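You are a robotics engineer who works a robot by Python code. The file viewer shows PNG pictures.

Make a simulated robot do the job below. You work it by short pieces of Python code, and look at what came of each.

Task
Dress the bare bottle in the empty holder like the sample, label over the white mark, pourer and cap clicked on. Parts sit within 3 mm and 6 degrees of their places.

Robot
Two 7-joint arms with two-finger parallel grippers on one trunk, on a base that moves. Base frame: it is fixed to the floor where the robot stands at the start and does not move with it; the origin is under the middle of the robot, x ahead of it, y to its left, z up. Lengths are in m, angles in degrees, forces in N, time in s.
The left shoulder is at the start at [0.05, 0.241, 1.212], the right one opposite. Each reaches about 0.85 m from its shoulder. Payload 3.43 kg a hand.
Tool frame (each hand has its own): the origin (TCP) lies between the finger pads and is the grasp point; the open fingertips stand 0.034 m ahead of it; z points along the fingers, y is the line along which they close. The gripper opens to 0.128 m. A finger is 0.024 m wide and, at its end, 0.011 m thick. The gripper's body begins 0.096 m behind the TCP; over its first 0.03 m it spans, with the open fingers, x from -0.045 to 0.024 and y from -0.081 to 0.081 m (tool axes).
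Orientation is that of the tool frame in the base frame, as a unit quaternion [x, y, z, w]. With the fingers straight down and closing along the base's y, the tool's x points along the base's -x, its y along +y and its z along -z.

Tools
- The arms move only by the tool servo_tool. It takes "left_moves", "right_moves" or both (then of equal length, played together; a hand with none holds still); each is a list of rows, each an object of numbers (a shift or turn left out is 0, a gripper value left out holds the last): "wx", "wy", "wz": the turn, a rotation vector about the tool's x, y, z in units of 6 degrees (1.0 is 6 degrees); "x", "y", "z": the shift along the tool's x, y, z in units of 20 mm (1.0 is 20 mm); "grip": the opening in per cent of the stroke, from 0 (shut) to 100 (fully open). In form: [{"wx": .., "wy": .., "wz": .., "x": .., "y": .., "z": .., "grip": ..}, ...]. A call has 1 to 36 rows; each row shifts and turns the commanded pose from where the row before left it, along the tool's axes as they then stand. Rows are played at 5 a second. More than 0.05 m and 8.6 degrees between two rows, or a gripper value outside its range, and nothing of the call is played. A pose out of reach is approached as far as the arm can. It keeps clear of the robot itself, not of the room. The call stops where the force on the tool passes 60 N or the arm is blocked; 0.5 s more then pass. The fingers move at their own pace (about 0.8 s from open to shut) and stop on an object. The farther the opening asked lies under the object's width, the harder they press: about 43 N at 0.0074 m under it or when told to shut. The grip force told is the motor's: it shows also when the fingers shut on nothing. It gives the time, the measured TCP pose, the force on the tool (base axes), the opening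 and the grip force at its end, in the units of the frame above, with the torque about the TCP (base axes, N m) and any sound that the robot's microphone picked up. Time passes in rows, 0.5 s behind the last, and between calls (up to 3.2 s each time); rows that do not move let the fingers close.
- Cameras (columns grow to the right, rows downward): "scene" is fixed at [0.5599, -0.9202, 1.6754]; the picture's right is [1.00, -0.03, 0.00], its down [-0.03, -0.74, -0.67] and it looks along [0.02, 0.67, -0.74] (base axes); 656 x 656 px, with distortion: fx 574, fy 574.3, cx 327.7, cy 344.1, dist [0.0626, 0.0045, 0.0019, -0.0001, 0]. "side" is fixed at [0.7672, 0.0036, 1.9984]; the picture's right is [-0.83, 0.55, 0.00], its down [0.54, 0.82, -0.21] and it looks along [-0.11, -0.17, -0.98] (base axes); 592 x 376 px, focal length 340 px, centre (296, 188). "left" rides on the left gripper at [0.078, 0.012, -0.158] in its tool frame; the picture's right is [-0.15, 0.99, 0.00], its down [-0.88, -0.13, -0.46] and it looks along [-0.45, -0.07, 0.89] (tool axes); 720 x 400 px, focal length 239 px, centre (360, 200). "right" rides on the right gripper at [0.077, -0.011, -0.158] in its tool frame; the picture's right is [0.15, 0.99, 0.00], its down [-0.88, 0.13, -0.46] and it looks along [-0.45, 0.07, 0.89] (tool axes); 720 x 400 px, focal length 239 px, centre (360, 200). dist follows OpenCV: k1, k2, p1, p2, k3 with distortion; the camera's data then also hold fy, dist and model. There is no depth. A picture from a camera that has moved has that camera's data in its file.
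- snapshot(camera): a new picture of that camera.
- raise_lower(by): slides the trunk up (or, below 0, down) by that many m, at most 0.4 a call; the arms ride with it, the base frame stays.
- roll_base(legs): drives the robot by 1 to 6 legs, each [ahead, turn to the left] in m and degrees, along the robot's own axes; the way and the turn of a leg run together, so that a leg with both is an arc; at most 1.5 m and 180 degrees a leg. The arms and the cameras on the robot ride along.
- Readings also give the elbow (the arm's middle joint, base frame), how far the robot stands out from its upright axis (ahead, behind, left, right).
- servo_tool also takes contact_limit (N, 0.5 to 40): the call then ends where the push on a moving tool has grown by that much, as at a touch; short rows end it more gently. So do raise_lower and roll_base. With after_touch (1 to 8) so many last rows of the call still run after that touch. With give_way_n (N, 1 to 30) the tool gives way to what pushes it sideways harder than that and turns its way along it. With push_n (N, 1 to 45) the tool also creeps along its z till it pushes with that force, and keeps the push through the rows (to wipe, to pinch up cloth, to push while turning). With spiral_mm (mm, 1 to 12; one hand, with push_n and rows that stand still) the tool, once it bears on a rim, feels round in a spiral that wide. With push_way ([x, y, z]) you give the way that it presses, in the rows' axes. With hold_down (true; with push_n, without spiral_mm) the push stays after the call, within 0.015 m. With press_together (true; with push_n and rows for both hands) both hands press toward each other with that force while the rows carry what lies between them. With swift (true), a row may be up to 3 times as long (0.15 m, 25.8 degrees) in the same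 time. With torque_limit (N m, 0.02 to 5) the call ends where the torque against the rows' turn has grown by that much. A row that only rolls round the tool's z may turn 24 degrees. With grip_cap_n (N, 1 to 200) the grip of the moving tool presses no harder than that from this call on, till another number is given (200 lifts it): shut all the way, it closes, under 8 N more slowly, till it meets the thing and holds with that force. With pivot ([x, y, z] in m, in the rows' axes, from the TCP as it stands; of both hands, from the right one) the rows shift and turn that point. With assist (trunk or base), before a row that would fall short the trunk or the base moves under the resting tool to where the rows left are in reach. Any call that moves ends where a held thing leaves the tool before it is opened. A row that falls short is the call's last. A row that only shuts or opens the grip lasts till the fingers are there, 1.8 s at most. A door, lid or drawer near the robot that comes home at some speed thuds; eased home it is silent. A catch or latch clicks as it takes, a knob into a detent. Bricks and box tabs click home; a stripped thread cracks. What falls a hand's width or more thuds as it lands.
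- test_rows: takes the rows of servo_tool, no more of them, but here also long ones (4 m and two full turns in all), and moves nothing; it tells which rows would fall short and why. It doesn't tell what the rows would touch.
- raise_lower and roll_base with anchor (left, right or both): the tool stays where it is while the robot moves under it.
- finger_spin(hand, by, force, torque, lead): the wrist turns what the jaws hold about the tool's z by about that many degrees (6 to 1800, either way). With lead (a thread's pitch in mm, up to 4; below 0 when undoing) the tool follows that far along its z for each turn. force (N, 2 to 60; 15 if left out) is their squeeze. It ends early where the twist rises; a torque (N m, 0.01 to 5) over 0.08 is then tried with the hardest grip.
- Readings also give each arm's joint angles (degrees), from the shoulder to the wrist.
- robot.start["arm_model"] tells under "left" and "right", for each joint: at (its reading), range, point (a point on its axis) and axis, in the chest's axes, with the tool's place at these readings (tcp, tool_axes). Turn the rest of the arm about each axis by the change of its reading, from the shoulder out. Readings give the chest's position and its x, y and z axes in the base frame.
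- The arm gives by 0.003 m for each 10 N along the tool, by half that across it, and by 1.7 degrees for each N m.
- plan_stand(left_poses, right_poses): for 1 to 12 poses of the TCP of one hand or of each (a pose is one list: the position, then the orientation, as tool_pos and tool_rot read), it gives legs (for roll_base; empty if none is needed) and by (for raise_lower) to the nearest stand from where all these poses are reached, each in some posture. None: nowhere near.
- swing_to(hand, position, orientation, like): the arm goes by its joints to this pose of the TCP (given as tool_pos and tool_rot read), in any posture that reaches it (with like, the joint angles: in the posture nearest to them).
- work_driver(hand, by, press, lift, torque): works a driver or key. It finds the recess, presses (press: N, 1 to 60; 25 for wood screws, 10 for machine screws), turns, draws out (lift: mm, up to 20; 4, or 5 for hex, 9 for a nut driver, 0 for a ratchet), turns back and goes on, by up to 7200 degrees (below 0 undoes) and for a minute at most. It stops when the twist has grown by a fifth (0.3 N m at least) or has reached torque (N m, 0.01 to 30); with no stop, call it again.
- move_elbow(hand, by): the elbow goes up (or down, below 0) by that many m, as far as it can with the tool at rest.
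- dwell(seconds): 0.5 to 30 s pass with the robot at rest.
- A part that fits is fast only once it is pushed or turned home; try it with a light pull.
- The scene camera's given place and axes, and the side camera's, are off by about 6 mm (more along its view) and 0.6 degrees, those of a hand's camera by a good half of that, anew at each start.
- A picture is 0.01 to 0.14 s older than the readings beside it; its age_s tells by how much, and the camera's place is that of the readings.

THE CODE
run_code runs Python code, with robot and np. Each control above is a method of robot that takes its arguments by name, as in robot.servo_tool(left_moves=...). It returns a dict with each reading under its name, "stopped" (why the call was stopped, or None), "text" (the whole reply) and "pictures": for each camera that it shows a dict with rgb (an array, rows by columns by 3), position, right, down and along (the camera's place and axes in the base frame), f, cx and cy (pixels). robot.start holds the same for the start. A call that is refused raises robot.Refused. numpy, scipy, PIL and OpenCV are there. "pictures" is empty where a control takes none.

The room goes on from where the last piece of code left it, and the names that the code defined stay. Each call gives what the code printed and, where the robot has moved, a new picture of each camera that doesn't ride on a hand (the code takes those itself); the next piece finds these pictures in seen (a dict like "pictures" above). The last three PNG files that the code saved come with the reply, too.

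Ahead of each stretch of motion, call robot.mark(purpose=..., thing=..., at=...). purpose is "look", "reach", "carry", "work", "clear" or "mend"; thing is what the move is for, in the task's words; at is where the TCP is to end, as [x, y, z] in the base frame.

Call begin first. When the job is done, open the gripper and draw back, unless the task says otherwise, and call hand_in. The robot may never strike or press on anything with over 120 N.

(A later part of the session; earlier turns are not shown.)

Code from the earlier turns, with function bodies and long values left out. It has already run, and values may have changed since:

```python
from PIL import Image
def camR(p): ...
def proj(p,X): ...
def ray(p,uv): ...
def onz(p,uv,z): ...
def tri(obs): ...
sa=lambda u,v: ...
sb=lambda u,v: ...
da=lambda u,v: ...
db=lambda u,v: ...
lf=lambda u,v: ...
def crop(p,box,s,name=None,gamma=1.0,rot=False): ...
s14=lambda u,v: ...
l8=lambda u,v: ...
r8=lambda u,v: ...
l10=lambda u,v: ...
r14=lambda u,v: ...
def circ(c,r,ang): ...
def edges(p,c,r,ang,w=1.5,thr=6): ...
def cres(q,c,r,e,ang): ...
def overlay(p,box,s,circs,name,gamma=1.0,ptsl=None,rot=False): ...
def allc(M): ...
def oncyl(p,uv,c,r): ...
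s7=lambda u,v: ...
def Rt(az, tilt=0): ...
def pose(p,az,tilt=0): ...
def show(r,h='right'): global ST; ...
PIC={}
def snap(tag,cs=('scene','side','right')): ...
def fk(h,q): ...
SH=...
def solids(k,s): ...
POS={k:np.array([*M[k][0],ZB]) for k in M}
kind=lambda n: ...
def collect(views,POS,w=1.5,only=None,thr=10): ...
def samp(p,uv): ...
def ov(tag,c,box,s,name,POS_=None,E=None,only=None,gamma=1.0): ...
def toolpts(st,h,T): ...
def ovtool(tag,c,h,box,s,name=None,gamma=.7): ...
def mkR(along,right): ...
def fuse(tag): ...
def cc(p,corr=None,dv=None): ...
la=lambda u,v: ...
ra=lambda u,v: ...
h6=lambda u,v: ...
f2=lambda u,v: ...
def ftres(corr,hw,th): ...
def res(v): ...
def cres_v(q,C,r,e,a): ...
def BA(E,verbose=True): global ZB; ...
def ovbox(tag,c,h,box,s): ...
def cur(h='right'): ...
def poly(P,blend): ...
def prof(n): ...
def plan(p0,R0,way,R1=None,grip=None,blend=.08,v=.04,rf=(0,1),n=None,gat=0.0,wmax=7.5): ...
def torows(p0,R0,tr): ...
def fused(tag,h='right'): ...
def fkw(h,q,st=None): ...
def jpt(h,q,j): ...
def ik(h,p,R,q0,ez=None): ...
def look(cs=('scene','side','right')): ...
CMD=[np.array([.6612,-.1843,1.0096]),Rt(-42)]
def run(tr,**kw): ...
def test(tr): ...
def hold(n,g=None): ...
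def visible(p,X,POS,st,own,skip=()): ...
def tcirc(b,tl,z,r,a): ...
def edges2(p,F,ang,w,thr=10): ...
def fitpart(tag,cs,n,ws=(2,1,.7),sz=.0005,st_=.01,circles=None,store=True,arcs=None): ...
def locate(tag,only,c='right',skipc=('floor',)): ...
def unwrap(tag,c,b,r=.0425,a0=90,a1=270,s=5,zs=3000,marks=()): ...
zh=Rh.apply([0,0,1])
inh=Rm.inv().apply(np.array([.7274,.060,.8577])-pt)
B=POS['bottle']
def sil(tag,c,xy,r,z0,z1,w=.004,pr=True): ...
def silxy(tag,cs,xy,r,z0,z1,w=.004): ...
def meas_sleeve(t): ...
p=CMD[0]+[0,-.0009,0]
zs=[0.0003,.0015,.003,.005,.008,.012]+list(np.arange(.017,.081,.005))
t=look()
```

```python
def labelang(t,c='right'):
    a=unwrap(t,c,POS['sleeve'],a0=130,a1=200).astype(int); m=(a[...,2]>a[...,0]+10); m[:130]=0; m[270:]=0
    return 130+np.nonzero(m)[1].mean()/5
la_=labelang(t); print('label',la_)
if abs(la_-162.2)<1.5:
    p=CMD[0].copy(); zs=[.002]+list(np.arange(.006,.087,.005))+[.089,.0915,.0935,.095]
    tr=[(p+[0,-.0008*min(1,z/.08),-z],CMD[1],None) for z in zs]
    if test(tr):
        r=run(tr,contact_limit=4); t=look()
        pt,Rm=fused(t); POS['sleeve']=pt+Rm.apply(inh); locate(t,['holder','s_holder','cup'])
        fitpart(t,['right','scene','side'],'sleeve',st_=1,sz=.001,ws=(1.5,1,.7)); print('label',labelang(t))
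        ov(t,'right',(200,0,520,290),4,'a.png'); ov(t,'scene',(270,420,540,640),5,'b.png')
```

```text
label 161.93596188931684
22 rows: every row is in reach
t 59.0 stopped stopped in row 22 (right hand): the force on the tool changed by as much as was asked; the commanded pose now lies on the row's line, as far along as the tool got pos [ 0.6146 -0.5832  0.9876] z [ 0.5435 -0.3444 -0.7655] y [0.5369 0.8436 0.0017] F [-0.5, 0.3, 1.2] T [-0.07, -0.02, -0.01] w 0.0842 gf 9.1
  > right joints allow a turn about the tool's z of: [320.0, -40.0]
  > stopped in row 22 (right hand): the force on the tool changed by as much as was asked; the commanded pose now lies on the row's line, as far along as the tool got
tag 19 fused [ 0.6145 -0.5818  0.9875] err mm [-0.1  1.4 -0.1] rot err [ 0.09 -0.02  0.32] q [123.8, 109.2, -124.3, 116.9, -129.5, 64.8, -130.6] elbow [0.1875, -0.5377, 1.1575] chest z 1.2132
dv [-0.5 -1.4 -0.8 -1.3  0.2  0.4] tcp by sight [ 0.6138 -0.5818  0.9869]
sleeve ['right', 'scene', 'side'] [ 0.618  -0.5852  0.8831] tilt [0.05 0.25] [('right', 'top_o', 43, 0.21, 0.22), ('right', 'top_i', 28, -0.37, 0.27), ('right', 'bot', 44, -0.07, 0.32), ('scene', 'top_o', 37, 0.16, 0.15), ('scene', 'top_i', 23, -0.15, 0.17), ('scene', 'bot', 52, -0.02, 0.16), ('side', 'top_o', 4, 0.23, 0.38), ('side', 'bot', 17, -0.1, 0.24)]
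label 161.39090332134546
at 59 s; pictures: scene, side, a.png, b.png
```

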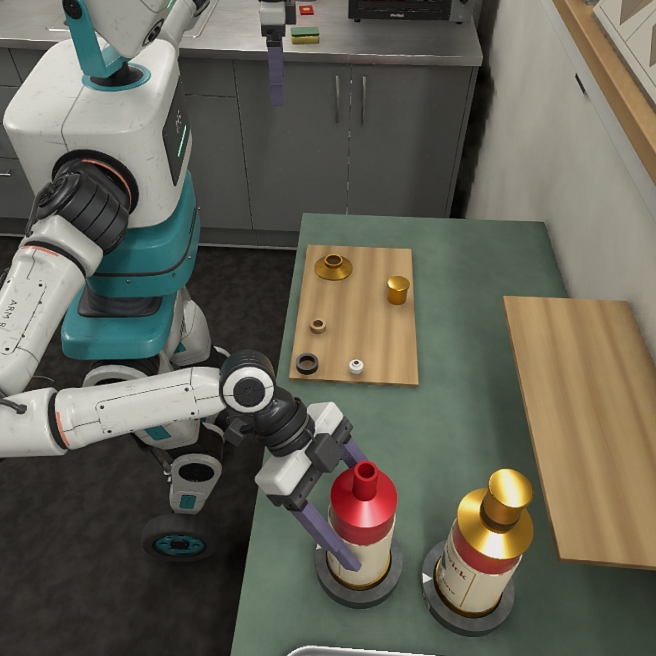

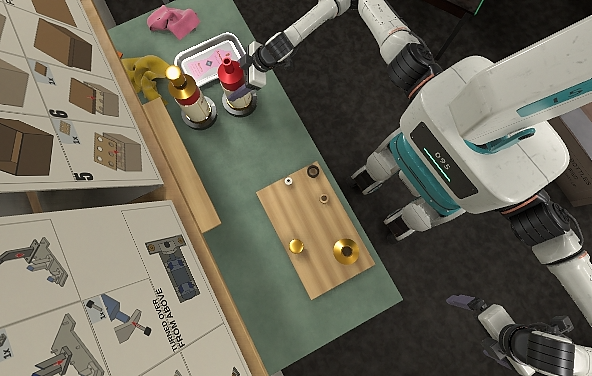

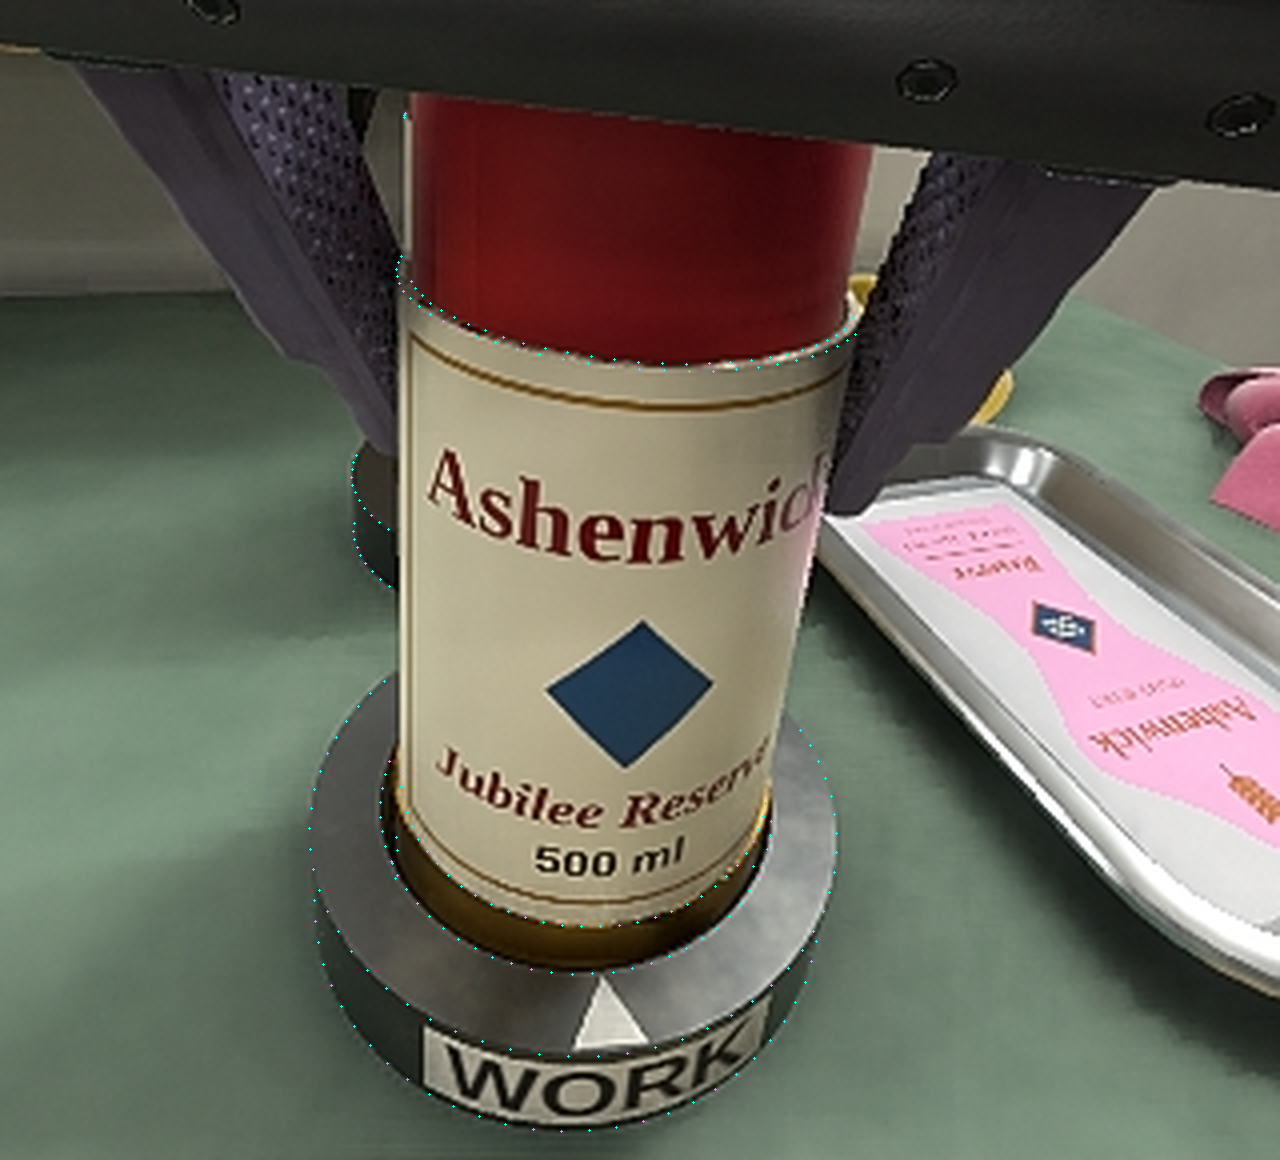

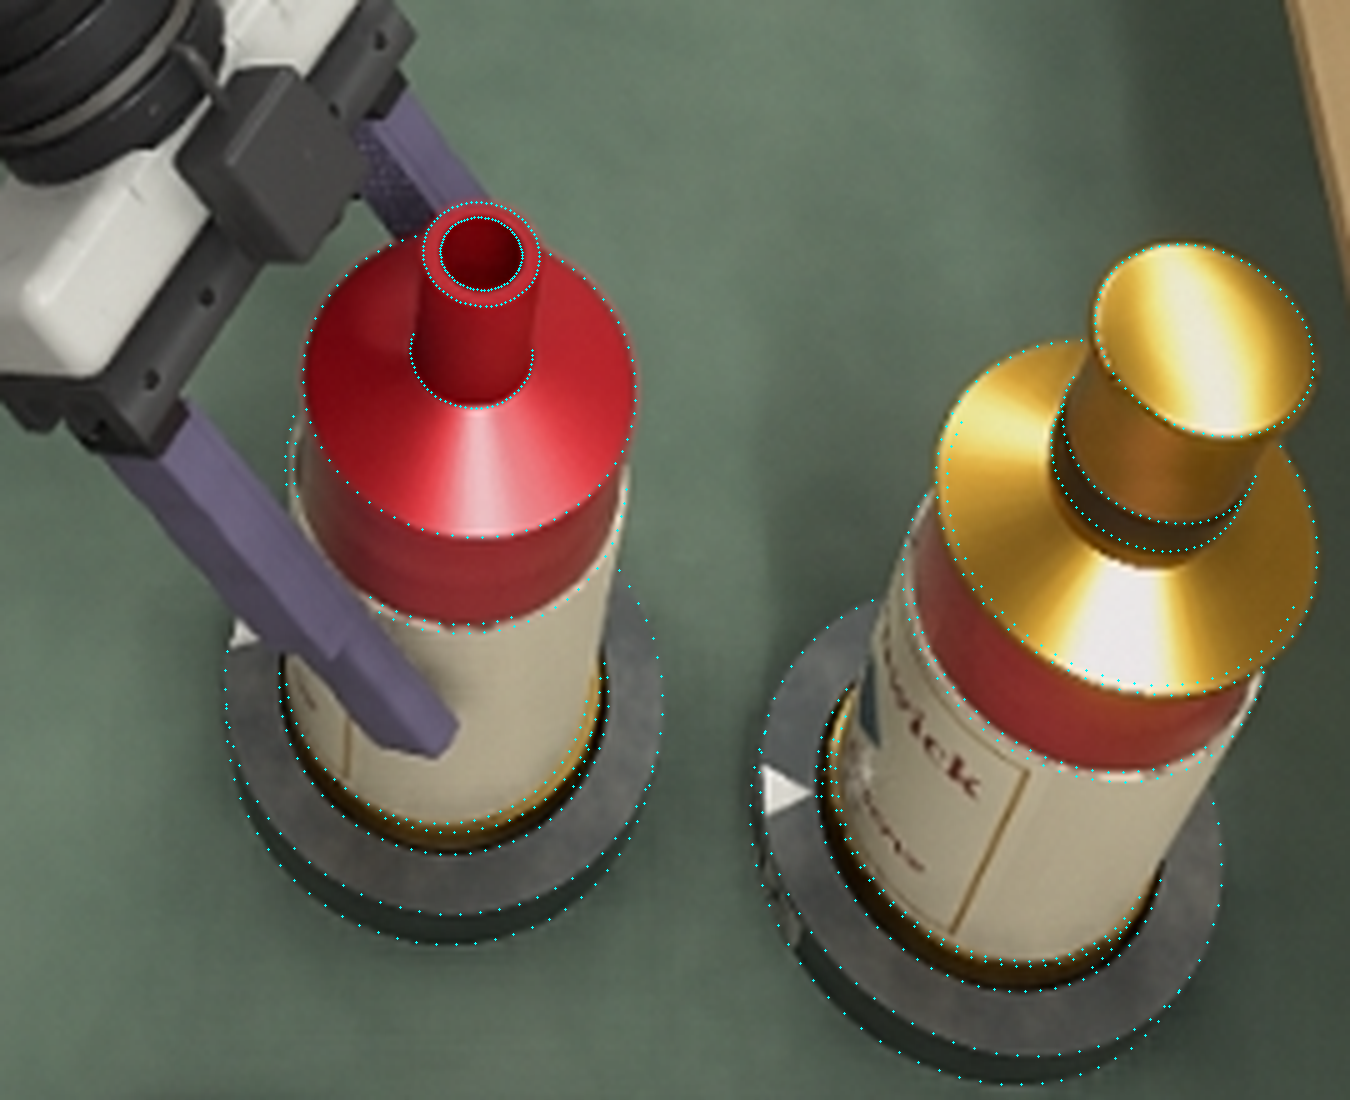

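```python
s=POS['shoulder']
cs_=[((s[0],s[1],s[2]+z),r) for z,r in [(.0232,.019),(.0155,.019),(.0015,.0426)]]
a=overlay(PIC['15']['scene'],(308,248,358,286),16,cs_,None); b=overlay(PIC['1']['right'],(543,180,593,218),16,cs_,None,rot=True)
a2=overlay(PIC['0']['left'],(397,208,447,246),16,cs_,None,rot=True); b2=crop(PIC['1']['right'],(543,180,593,218),16,rot=True)
Image.fromarray(np.vstack([np.hstack([np.array(a),np.array(b)]),np.hstack([np.array(a2),np.array(b2)])])).save('a.png')
s=POS['pourer']; cs_=[((s[0],s[1],s[2]+z),r) for z,r in [(.0257,.007),(.0196,.013),(.012,.013),(0,.0085)]]
ims=[]
for tg in ['13','14']:
    uv=proj(cc(PIC[tg]['right']),[s+[0,0,.013]])[0].astype(int); bx=(uv[0]-25,uv[1]-20,uv[0]+25,uv[1]+20)
    ims.append(np.vstack([np.array(overlay(PIC[tg]['right'],bx,14,cs_,None,rot=True)),np.array(crop(PIC[tg]['right'],bx,14,rot=True))]))
Image.fromarray(np.hstack(ims)).save('b.png')
ov('18','right',(350,200,430,275),10,'c.png')
```

```text
at 59 s; pictures: a.png, b.png, c.png
```

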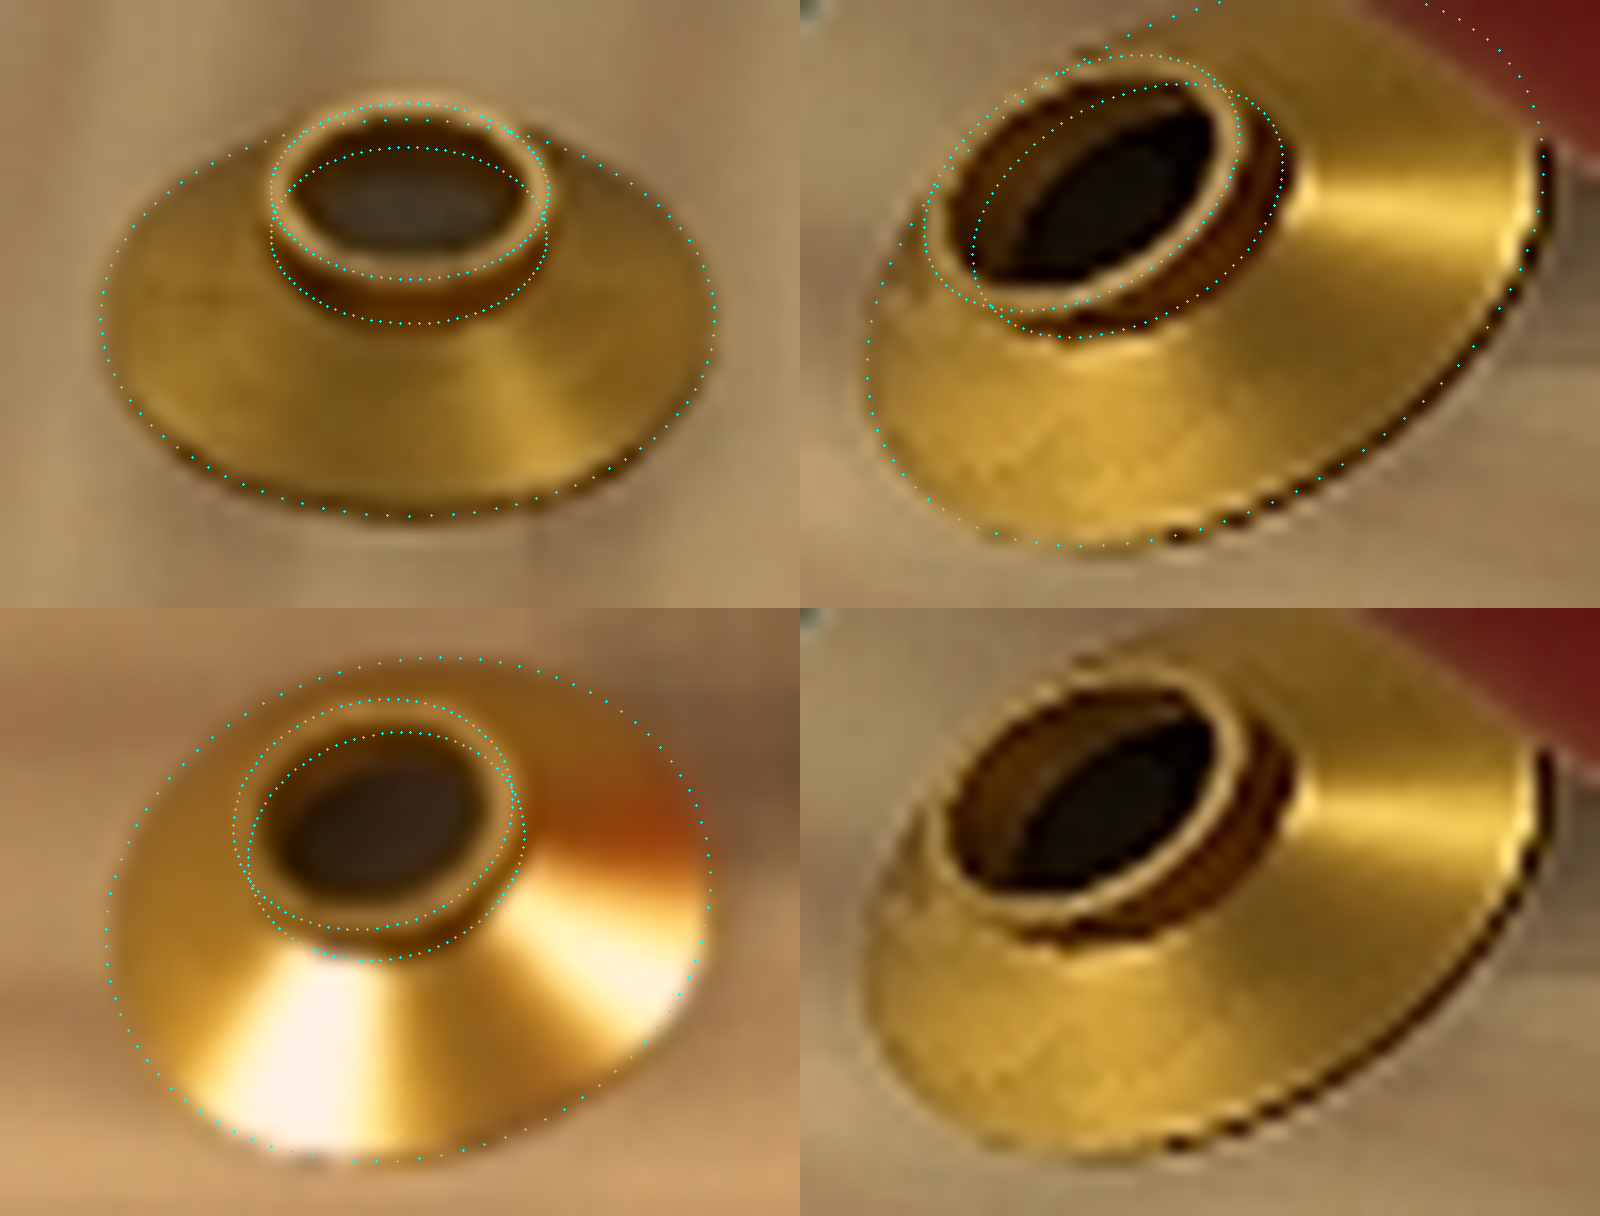

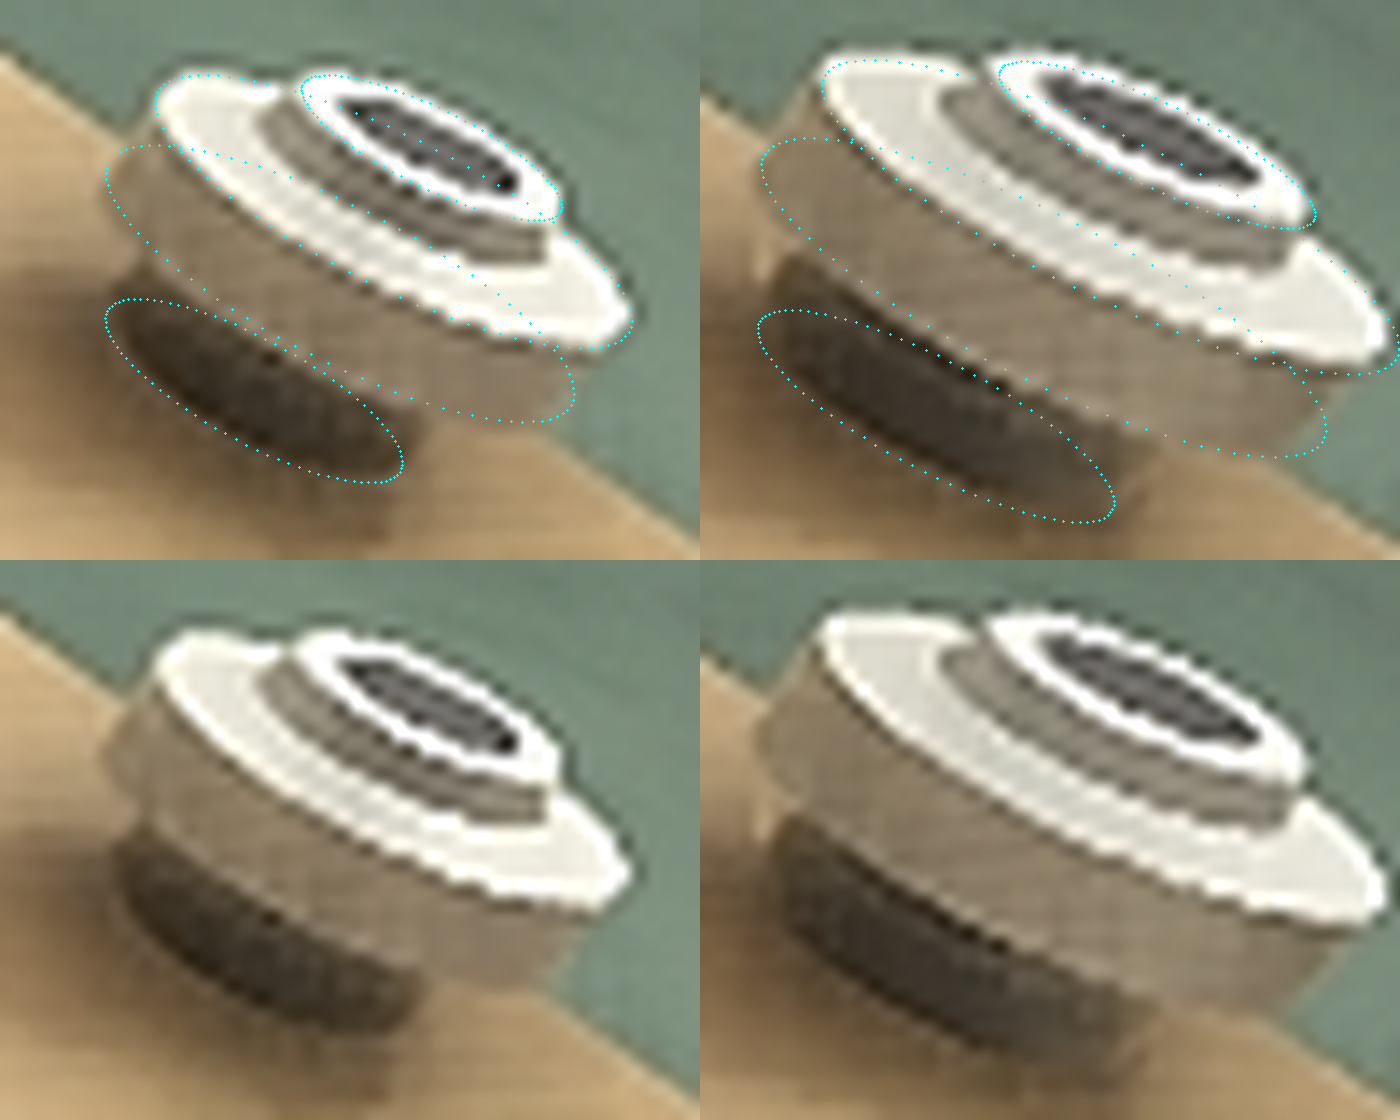

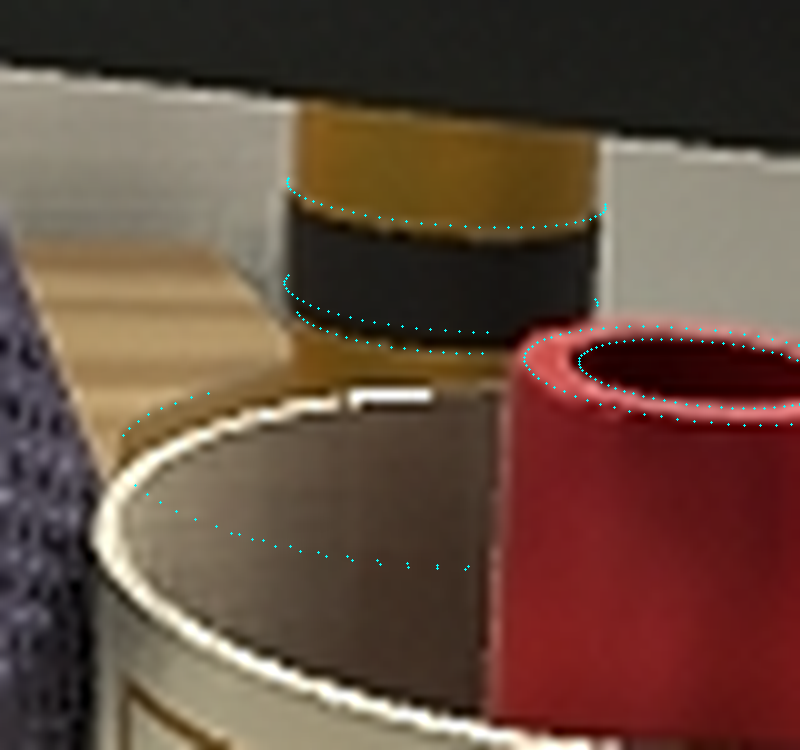

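```python
CMD[0]=np.array([.6142,-.5822,.9872]); p=CMD[0]+[.001,0,0]; s=POS['shoulder']
SH['shoulder']['top_o']=[.0232,.019]
tr0=[(p,CMD[1],None),(p,CMD[1],.108)]
tr=plan(p,CMD[1],[p-.115*zh,[s[0],s[1]-.2,1.03],[s[0],s[1],.985],[s[0],s[1],.925]],Rt(-30),blend=[.04,.1,.05],v=.044,grip=.058,gat=.35,rf=(.14,.6))
if test(tr0+tr):
    robot.mark(purpose='clear',thing='label sleeve',at=(p-.115*zh).tolist())
    run(tr0)
    robot.mark(purpose='reach',thing='gold shoulder',at=[float(s[0]),float(s[1]),.9085])
    run(tr); t=look(('scene','side','right','left'))
    fitpart(t,['scene','side'],'bottle',sz=.001,ws=(1.5,1,.7)); fitpart(t,['scene','side'],'sleeve',sz=.001,ws=(1,.7))
    tp=locate(t,['cap','shoulder','tan','black','pourer'])
    ov(t,'right',(200,40,520,280),3,'a.png'); ov(t,'scene',(290,440,540,640),5,'b.png')
```

```text
23 rows: every row is in reach
t 59.7 stopped None pos [ 0.6148 -0.5843  0.9871] z [ 0.5435 -0.3444 -0.7655] y [0.5369 0.8436 0.0017] F [-0.5, -0.6, 0.1] T [0.01, -0.03, -0.03] w 0.1083 gf 0.1
  > right joints allow a turn about the tool's z of: [320.0, -40.0]
t 64.4 stopped None pos [0.6103 0.0693 0.9232] z [-0.003  -0.0033 -1.    ] y [ 0.5019  0.8649 -0.0044] F [0.2, 0.8, 0.4] T [0.0, 0.03, -0.04] w 0.0604 gf 0.3
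  > right joints allow a turn about the tool's z of: [250.0, -100.0]
tag 20 fused [0.6111 0.07   0.9235] err mm [-0.4  1.5 -1.5] rot err [-0.09  0.09 -0.16] q [98.6, -1.7, -109.9, 84.8, -79.0, 71.1, -66.5] elbow [0.5574, -0.2124, 1.2552] chest z 1.2142
bottle ['scene', 'side'] [ 0.6191 -0.5853  0.8638] tilt [0. 0.] [('scene', 'top_o', 44, 0.1, 0.16), ('scene', 'top_i', 31, -0.2, 0.08), ('scene', 'neck', 27, 0.0, 0.16), ('scene', 'sh', 104, -0.1, 0.13), ('side', 'top_o', 11, -0.0, 0.17), ('side', 'top_i', 16, 0.2, 0.08), ('side', 'neck', 10, 0.05, 0.1), ('side', 'sh', 41, 0.0, 0.21)]
sleeve ['scene', 'side'] [ 0.6178 -0.5848  0.8836] tilt [-0. -0.] [('scene', 'top_o', 35, 0.09, 0.22), ('scene', 'top_i', 22, -0.07, 0.31), ('scene', 'bot', 30, -0.05, 0.39), ('side', 'top_o', 20, 0.49, 0.28), ('side', 'top_i', 14, -0.07, 0.19), ('side', 'bot', 18, -0.07, 0.21)]
dv [-0.3 -0.4  0.9 -0.3 -0.1  0.7] tcp by sight [0.611  0.0699 0.9231]
at 64 s; pictures: scene, side, a.png, b.png
```

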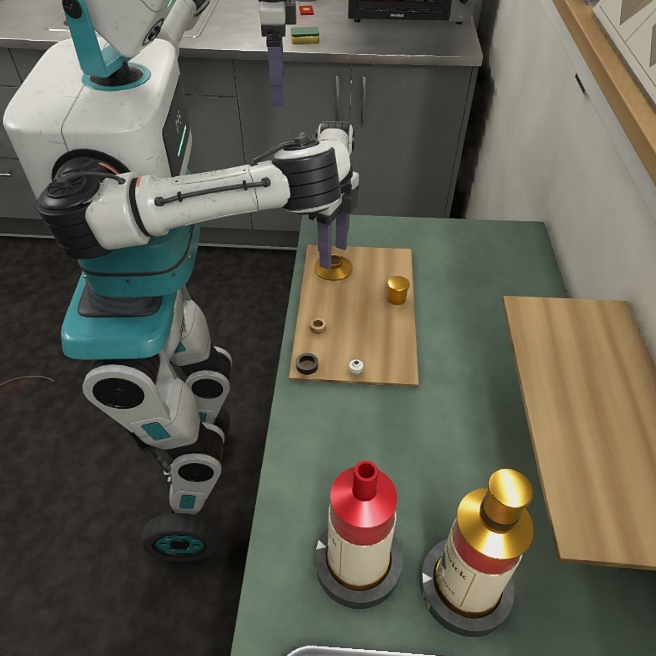

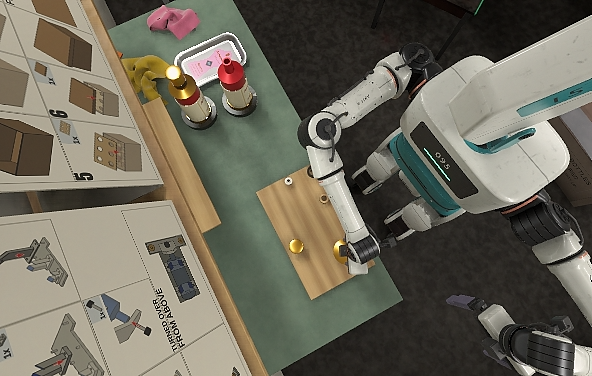

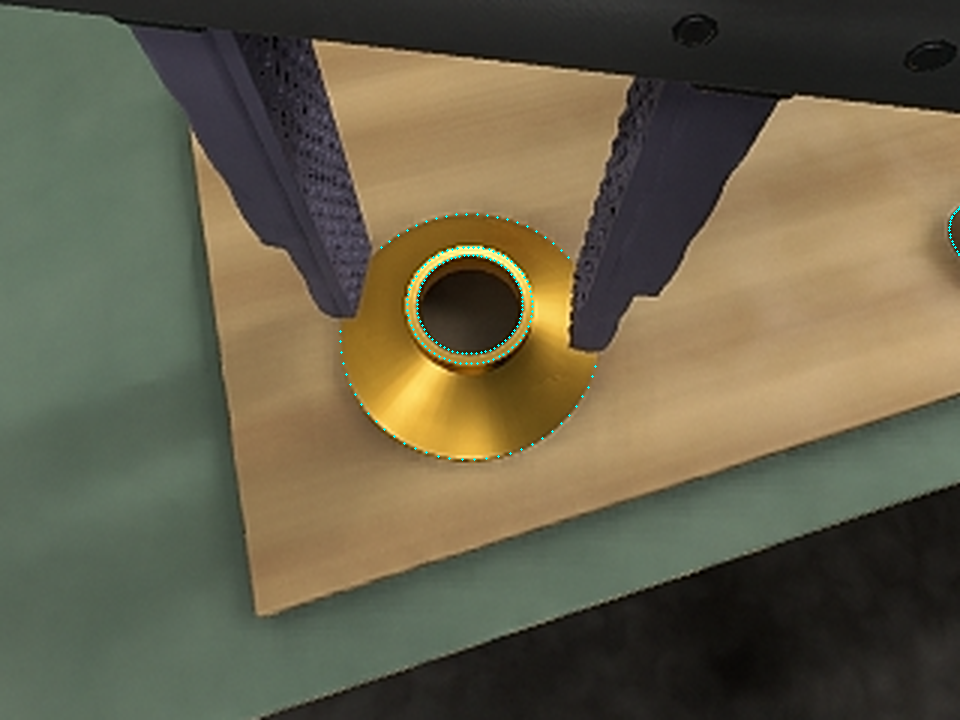

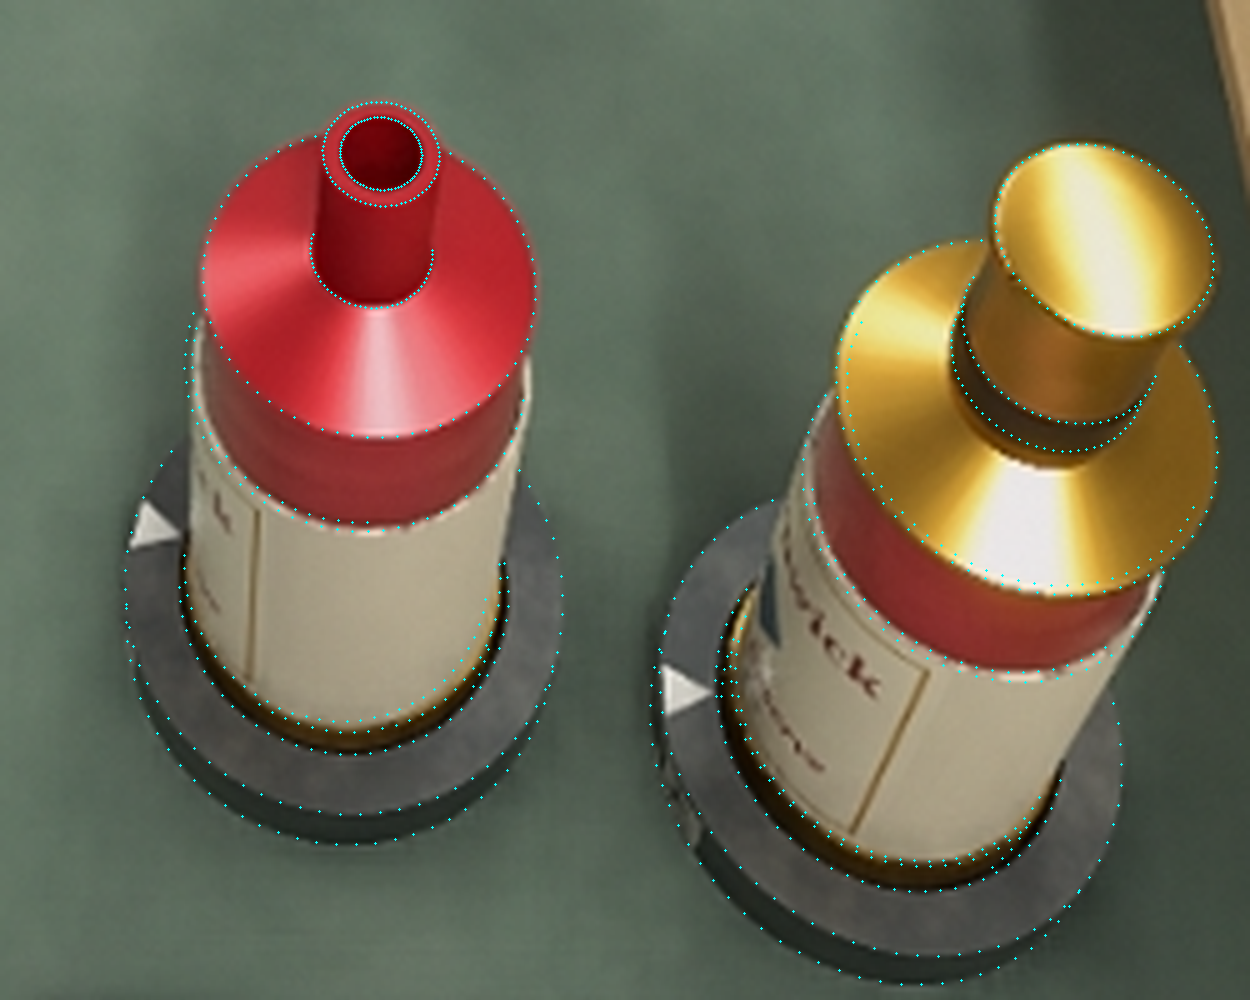

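```python
POS['sleeve']=np.array([.619,-.5855,.882]); fitpart(t,['scene','side'],'sleeve',sz=.0005,ws=(1,.7))
CMD[0]=np.array([.611,.0695,.9237])
run(plan(*CMD,[[s[0],s[1],.9082]],v=.007,grip=.05)); t=look()
tp=locate(t,['cap','shoulder','tan','black','pourer'])
if abs(tp[2]-.9082)<.0015 and np.linalg.norm(tp[:2]-s[:2])<.003:
    run(hold(1,0.0),grip_cap_n=25); t=look()
    tp=locate(t,['cap','tan','black','pourer'])
    x,E=fitpart(t,['right','scene'],'shoulder',st_=1,sz=.0005,ws=(1.5,1,.7))
ov(t,'right',(240,70,480,250),4,'a.png')
```

```text
sleeve ['scene', 'side'] [ 0.6193 -0.5858  0.8822] tilt [-0.  0.] [('scene', 'top_o', 51, 0.16, 0.14), ('scene', 'top_i', 49, 0.03, 0.11), ('scene', 'bot', 30, -0.2, 0.17), ('side', 'top_o', 16, 0.36, 0.31), ('side', 'top_i', 15, 0.19, 0.23), ('side', 'bot', 15, -0.1, 0.3)]
t 65.6 stopped None pos [0.611  0.0663 0.9086] z [-0.003  -0.0033 -1.    ] y [ 0.5019  0.8649 -0.0044] F [0.2, 0.1, -0.6] T [-0.01, -0.02, 0.03] w 0.0513 gf 0.0
  > right joints allow a turn about the tool's z of: [250.0, -100.0]
tag 21 fused [0.6113 0.0669 0.9088] err mm [-0.2 -1.5  0.6] rot err [-0.1   0.1  -0.15] q [97.2, -1.6, -111.1, 84.6, -80.2, 69.8, -66.5] elbow [0.561, -0.2142, 1.2493] chest z 1.2142
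dv [ 0.7  0.5  0.7  0.3 -1.   0.5] tcp by sight [0.6118 0.0672 0.9086]
t 66.9 stopped None pos [0.611  0.0661 0.9085] z [-0.003  -0.0033 -1.    ] y [ 0.5019  0.8649 -0.0044] F [-0.3, 0.0, -0.3] T [-0.03, 0.04, -0.01] w 0.0378 gf 25.3
  > right joints allow a turn about the tool's z of: [250.0, -100.0]
tag 22 fused [0.6112 0.0667 0.9087] err mm [-0.2 -1.7  0.5] rot err [-0.12  0.11 -0.16] q [97.2, -1.7, -111.1, 84.6, -80.2, 69.9, -66.5] elbow [0.561, -0.2086, 1.2473] chest z 1.2142
dv [ 0.4  0.6  0.9  0.3 -1.   0.2] tcp by sight [0.6118 0.0669 0.9085]
shoulder ['right', 'scene'] [0.6107 0.0673 0.8582] tilt [-0.37 -0.76] [('right', 'top_o', 67, -0.39, 0.12), ('right', 'top_i', 76, -0.18, 0.12), ('right', 'bot', 78, 0.14, 0.2), ('scene', 'top_o', 11, -0.15, 0.27), ('scene', 'top_i', 6, -0.3, 0.17), ('scene', 'bot', 43, -0.06, 0.3)]
at 67 s; pictures: scene, side, a.png
```

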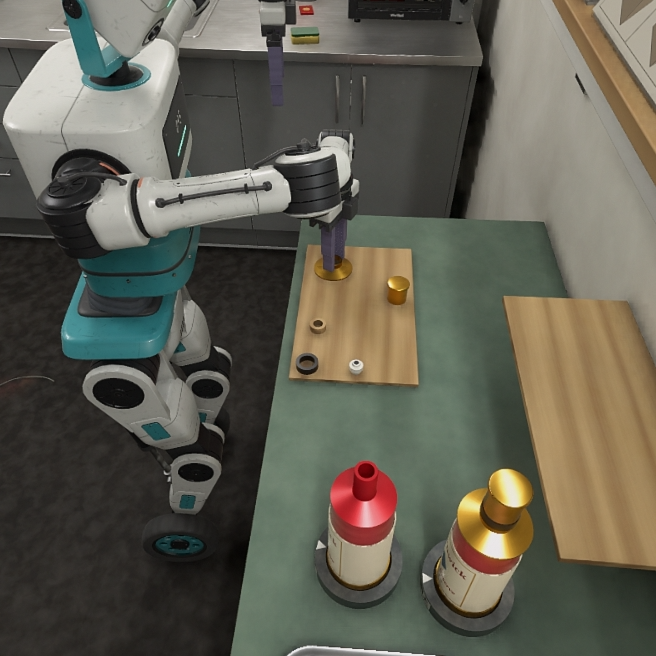

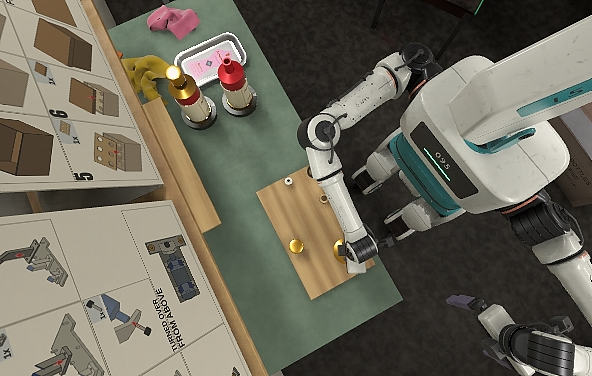

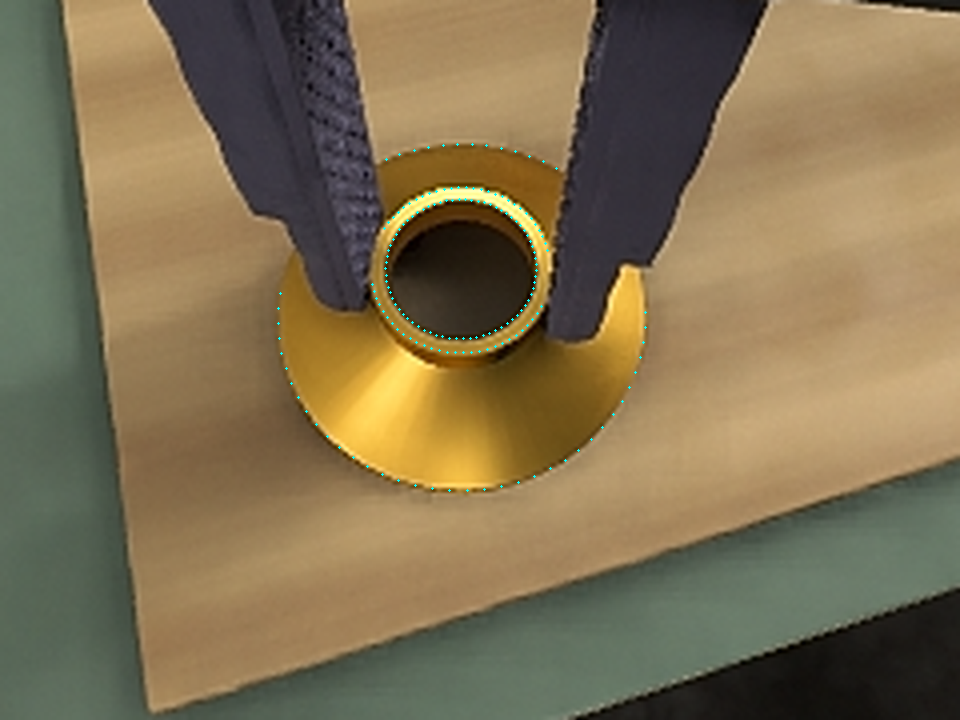

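```python
SH['shoulder']['top_o']=[.0232,.0193]; SH['shoulder']['top_i']=[.0233,.0161]
x,E=fitpart(t,['right'],'shoulder',sz=.0002,ws=(1,.7))
_,Rm=fused(t); inh=Rm.inv().apply(np.r_[x[:2],.8578]-tp); print(inh); B=POS['bottle']
CMD[0]=np.array([.6113,.0675,.9085]); RH=Rt(-42); p=CMD[0].copy()
tgt=np.array([B[0],B[1]+.001,1.100])-RH.apply(inh)
robot.mark(purpose='carry',thing='gold shoulder',at=(np.array([B[0],B[1],1.048])-RH.apply(inh)).tolist())
tr=plan(*CMD,[p+[0,0,.06],[tgt[0],tgt[1]+.2,1.185],[tgt[0],tgt[1],1.185],tgt],RH,blend=[.04,.1,.025],v=.042,rf=(.12,.8))
def meas(t,n,z=None,cs=('right','scene','side'),st_=1.5,loc=('holder','s_holder','bottle','sleeve'),circles=None):
    pt,Rm=fused(t); POS[n]=pt+Rm.apply(inh); tp=locate(t,list(loc)); POS[n]=tp+Rm.apply(inh); print('by hand',POS[n],'diff',(POS['bottle'][:2]-POS[n][:2])*1000)
    x,E=fitpart(t,['right'],n,st_=st_,sz=.0005,ws=(1.2,.7),store=False,circles=circles); print('  diff',(POS['bottle'][:2]-x[:2])*1000)
    x,E=fitpart(t,[c for c in cs if c!='right'],n,sz=.0005,ws=(1.5,1,.7),store=False,circles=circles); print('  diff',(POS['bottle'][:2]-x[:2])*1000)
    return tp
if test(tr):
    run(tr); t=look(); tp=meas(t,'shoulder')
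    ov(t,'right',(240,70,480,250),4,'a.png'); ov(t,'scene',(300,410,460,620),5,'b.png')
```

```text
shoulder ['right'] [0.6105 0.0674 0.8582] tilt [-0. -0.] [('right', 'top_o', 71, -0.18, 0.14), ('right', 'top_i', 76, -0.19, 0.12), ('right', 'bot', 76, 0.13, 0.25)]
[ 0.0013 -0.0001  0.0507]
22 rows: every row is in reach
t 71.8 stopped None pos [ 0.6191 -0.5838  1.1493] z [-0.0044 -0.0004 -1.    ] y [ 0.6651  0.7468 -0.0033] F [-0.3, -0.2, -0.2] T [-0.03, -0.01, 0.01] w 0.0378 gf 25.5
  > right joints allow a turn about the tool's z of: [310.0, -20.0]
tag 23 fused [ 0.6204 -0.584   1.1495] err mm [ 0.2  1.  -1.2] rot err [-0.03  0.14  0.29] q [129.7, 72.3, -110.7, 66.2, -86.5, 110.7, -145.6] elbow [0.3468, -0.5259, 1.2786] chest z 1.2125
dv [-1.3 -0.3 -0.2 -0.   1.1  0.1] tcp by sight [ 0.6198 -0.5846  1.1496]
by hand [ 0.6187 -0.5839  1.0988] diff [ 0.4594 -1.4189]
shoulder ['right'] [ 0.6189 -0.5842  1.0989] tilt [-0.46 -0.51] [('right', 'top_o', 73, -0.1, 0.15), ('right', 'top_i', 70, -0.12, 0.17), ('right', 'bot', 79, 0.1, 0.24)]
  diff [ 0.1939 -1.127 ]
shoulder ['scene', 'side'] [ 0.6188 -0.584   1.0991] tilt [0. 0.] [('scene', 'top_o', 14, -0.45, 0.19), ('scene', 'top_i', 6, -0.4, 0.14), ('scene', 'bot', 77, 0.1, 0.14), ('side', 'top_o', 5, 0.2, 0.19), ('side', 'top_i', 6, 0.2, 0.28), ('side', 'bot', 37, 0.1, 0.21)]
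  diff [ 0.2951 -1.3207]
at 72 s; pictures: scene, side, a.png, b.png
```

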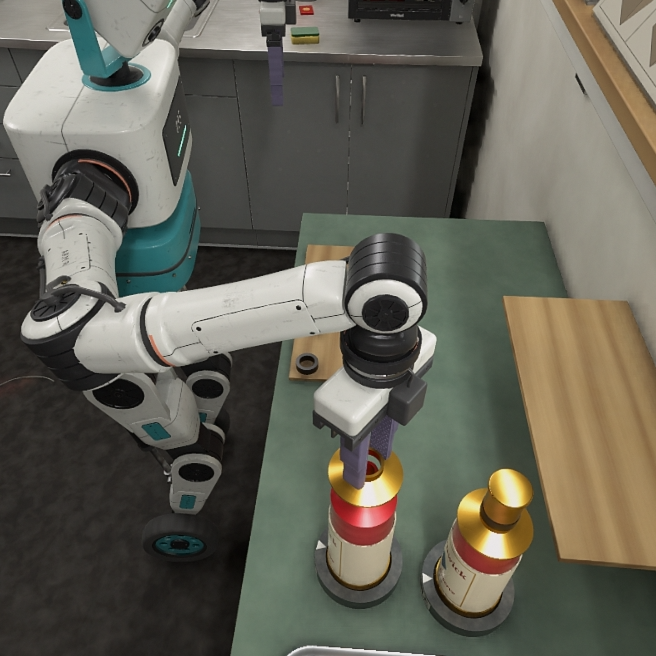

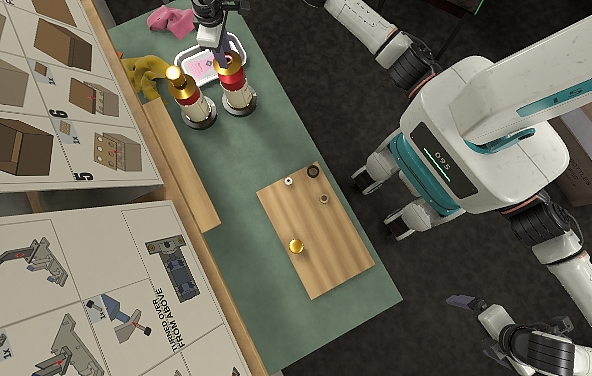

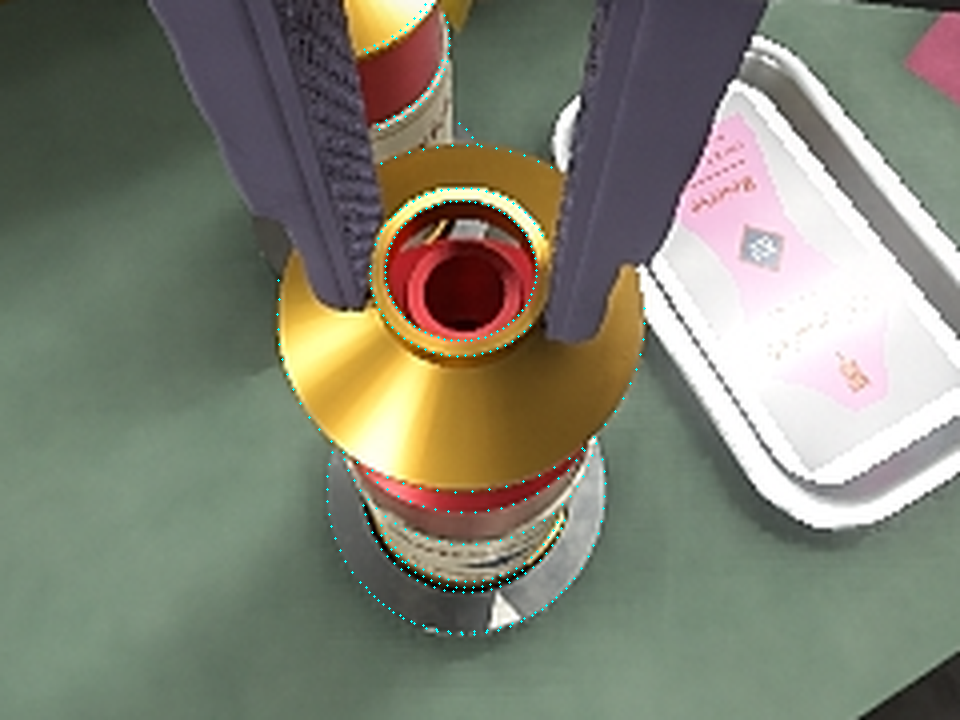

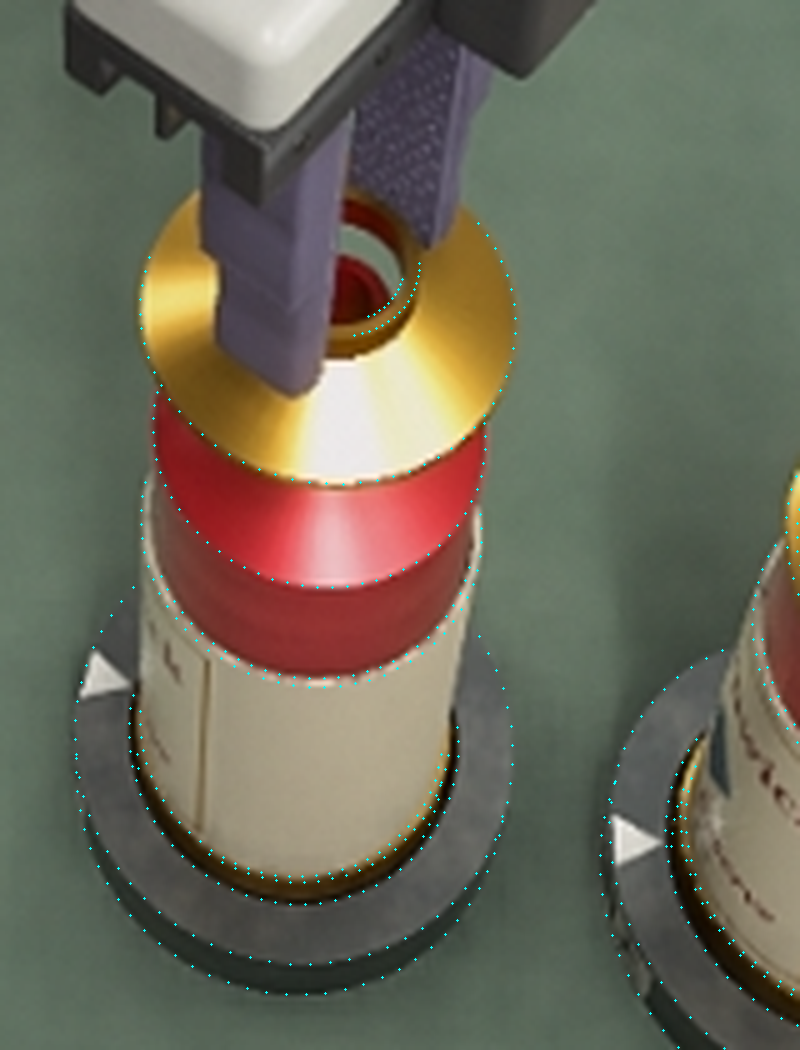

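```python
p=CMD[0]+[.0003,-.0012,0]
zs=[.001,.003,.006,.009,.013]+list(np.arange(.018,.044,.005))+[.047,.0495,.0515,.0535,.055]
run([(p+[0,0,-z],CMD[1],None) for z in zs],contact_limit=4); t=look(); tp=meas(t,'shoulder')
ov(t,'right',(240,70,480,250),4,'a.png')
```

```text
t 75.6 stopped stopped in row 16 (right hand): the force on the tool changed by as much as was asked; the commanded pose now lies on the row's line, as far along as the tool got pos [ 0.6213 -0.587   1.0985] z [-0.0044 -0.0004 -1.    ] y [ 0.6651  0.7468 -0.0033] F [-1.2, 0.1, 0.4] T [0.0, 0.01, -0.03] w 0.0378 gf 25.2
  > right joints allow a turn about the tool's z of: [310.0, -20.0]
  > stopped in row 16 (right hand): the force on the tool changed by as much as was asked; the commanded pose now lies on the row's line, as far along as the tool got
tag 24 fused [ 0.6219 -0.5864  1.0989] err mm [0.6 0.6 0.4] rot err [0.01 0.13 0.26] q [124.3, 75.8, -111.1, 70.4, -86.5, 104.4, -144.5] elbow [0.3371, -0.5358, 1.2625] chest z 1.2125
dv [-1.3  1.  -0.3  0.1  0.5 -0.2] tcp by sight [ 0.6218 -0.5871  1.0992]
by hand [ 0.6207 -0.5863  1.0484] diff [-1.5463  1.0372]
shoulder ['right'] [ 0.6209 -0.5863  1.0484] tilt [0.58 0.43] [('right', 'top_o', 34, -0.04, 0.17), ('right', 'top_i', 3, 0.21, 0.14), ('right', 'bot', 66, -0.01, 0.16)]
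  diff [-1.7636  1.0169]
shoulder ['scene', 'side'] [ 0.6207 -0.5865  1.0485] tilt [0. 0.] [('scene', 'top_o', 5, -0.22, 0.41), ('scene', 'bot', 71, 0.08, 0.22), ('side', 'top_o', 7, 0.31, 0.2), ('side', 'bot', 35, 0.1, 0.18)]
  diff [-1.5708  1.1714]
at 76 s; pictures: scene, side, a.png
```

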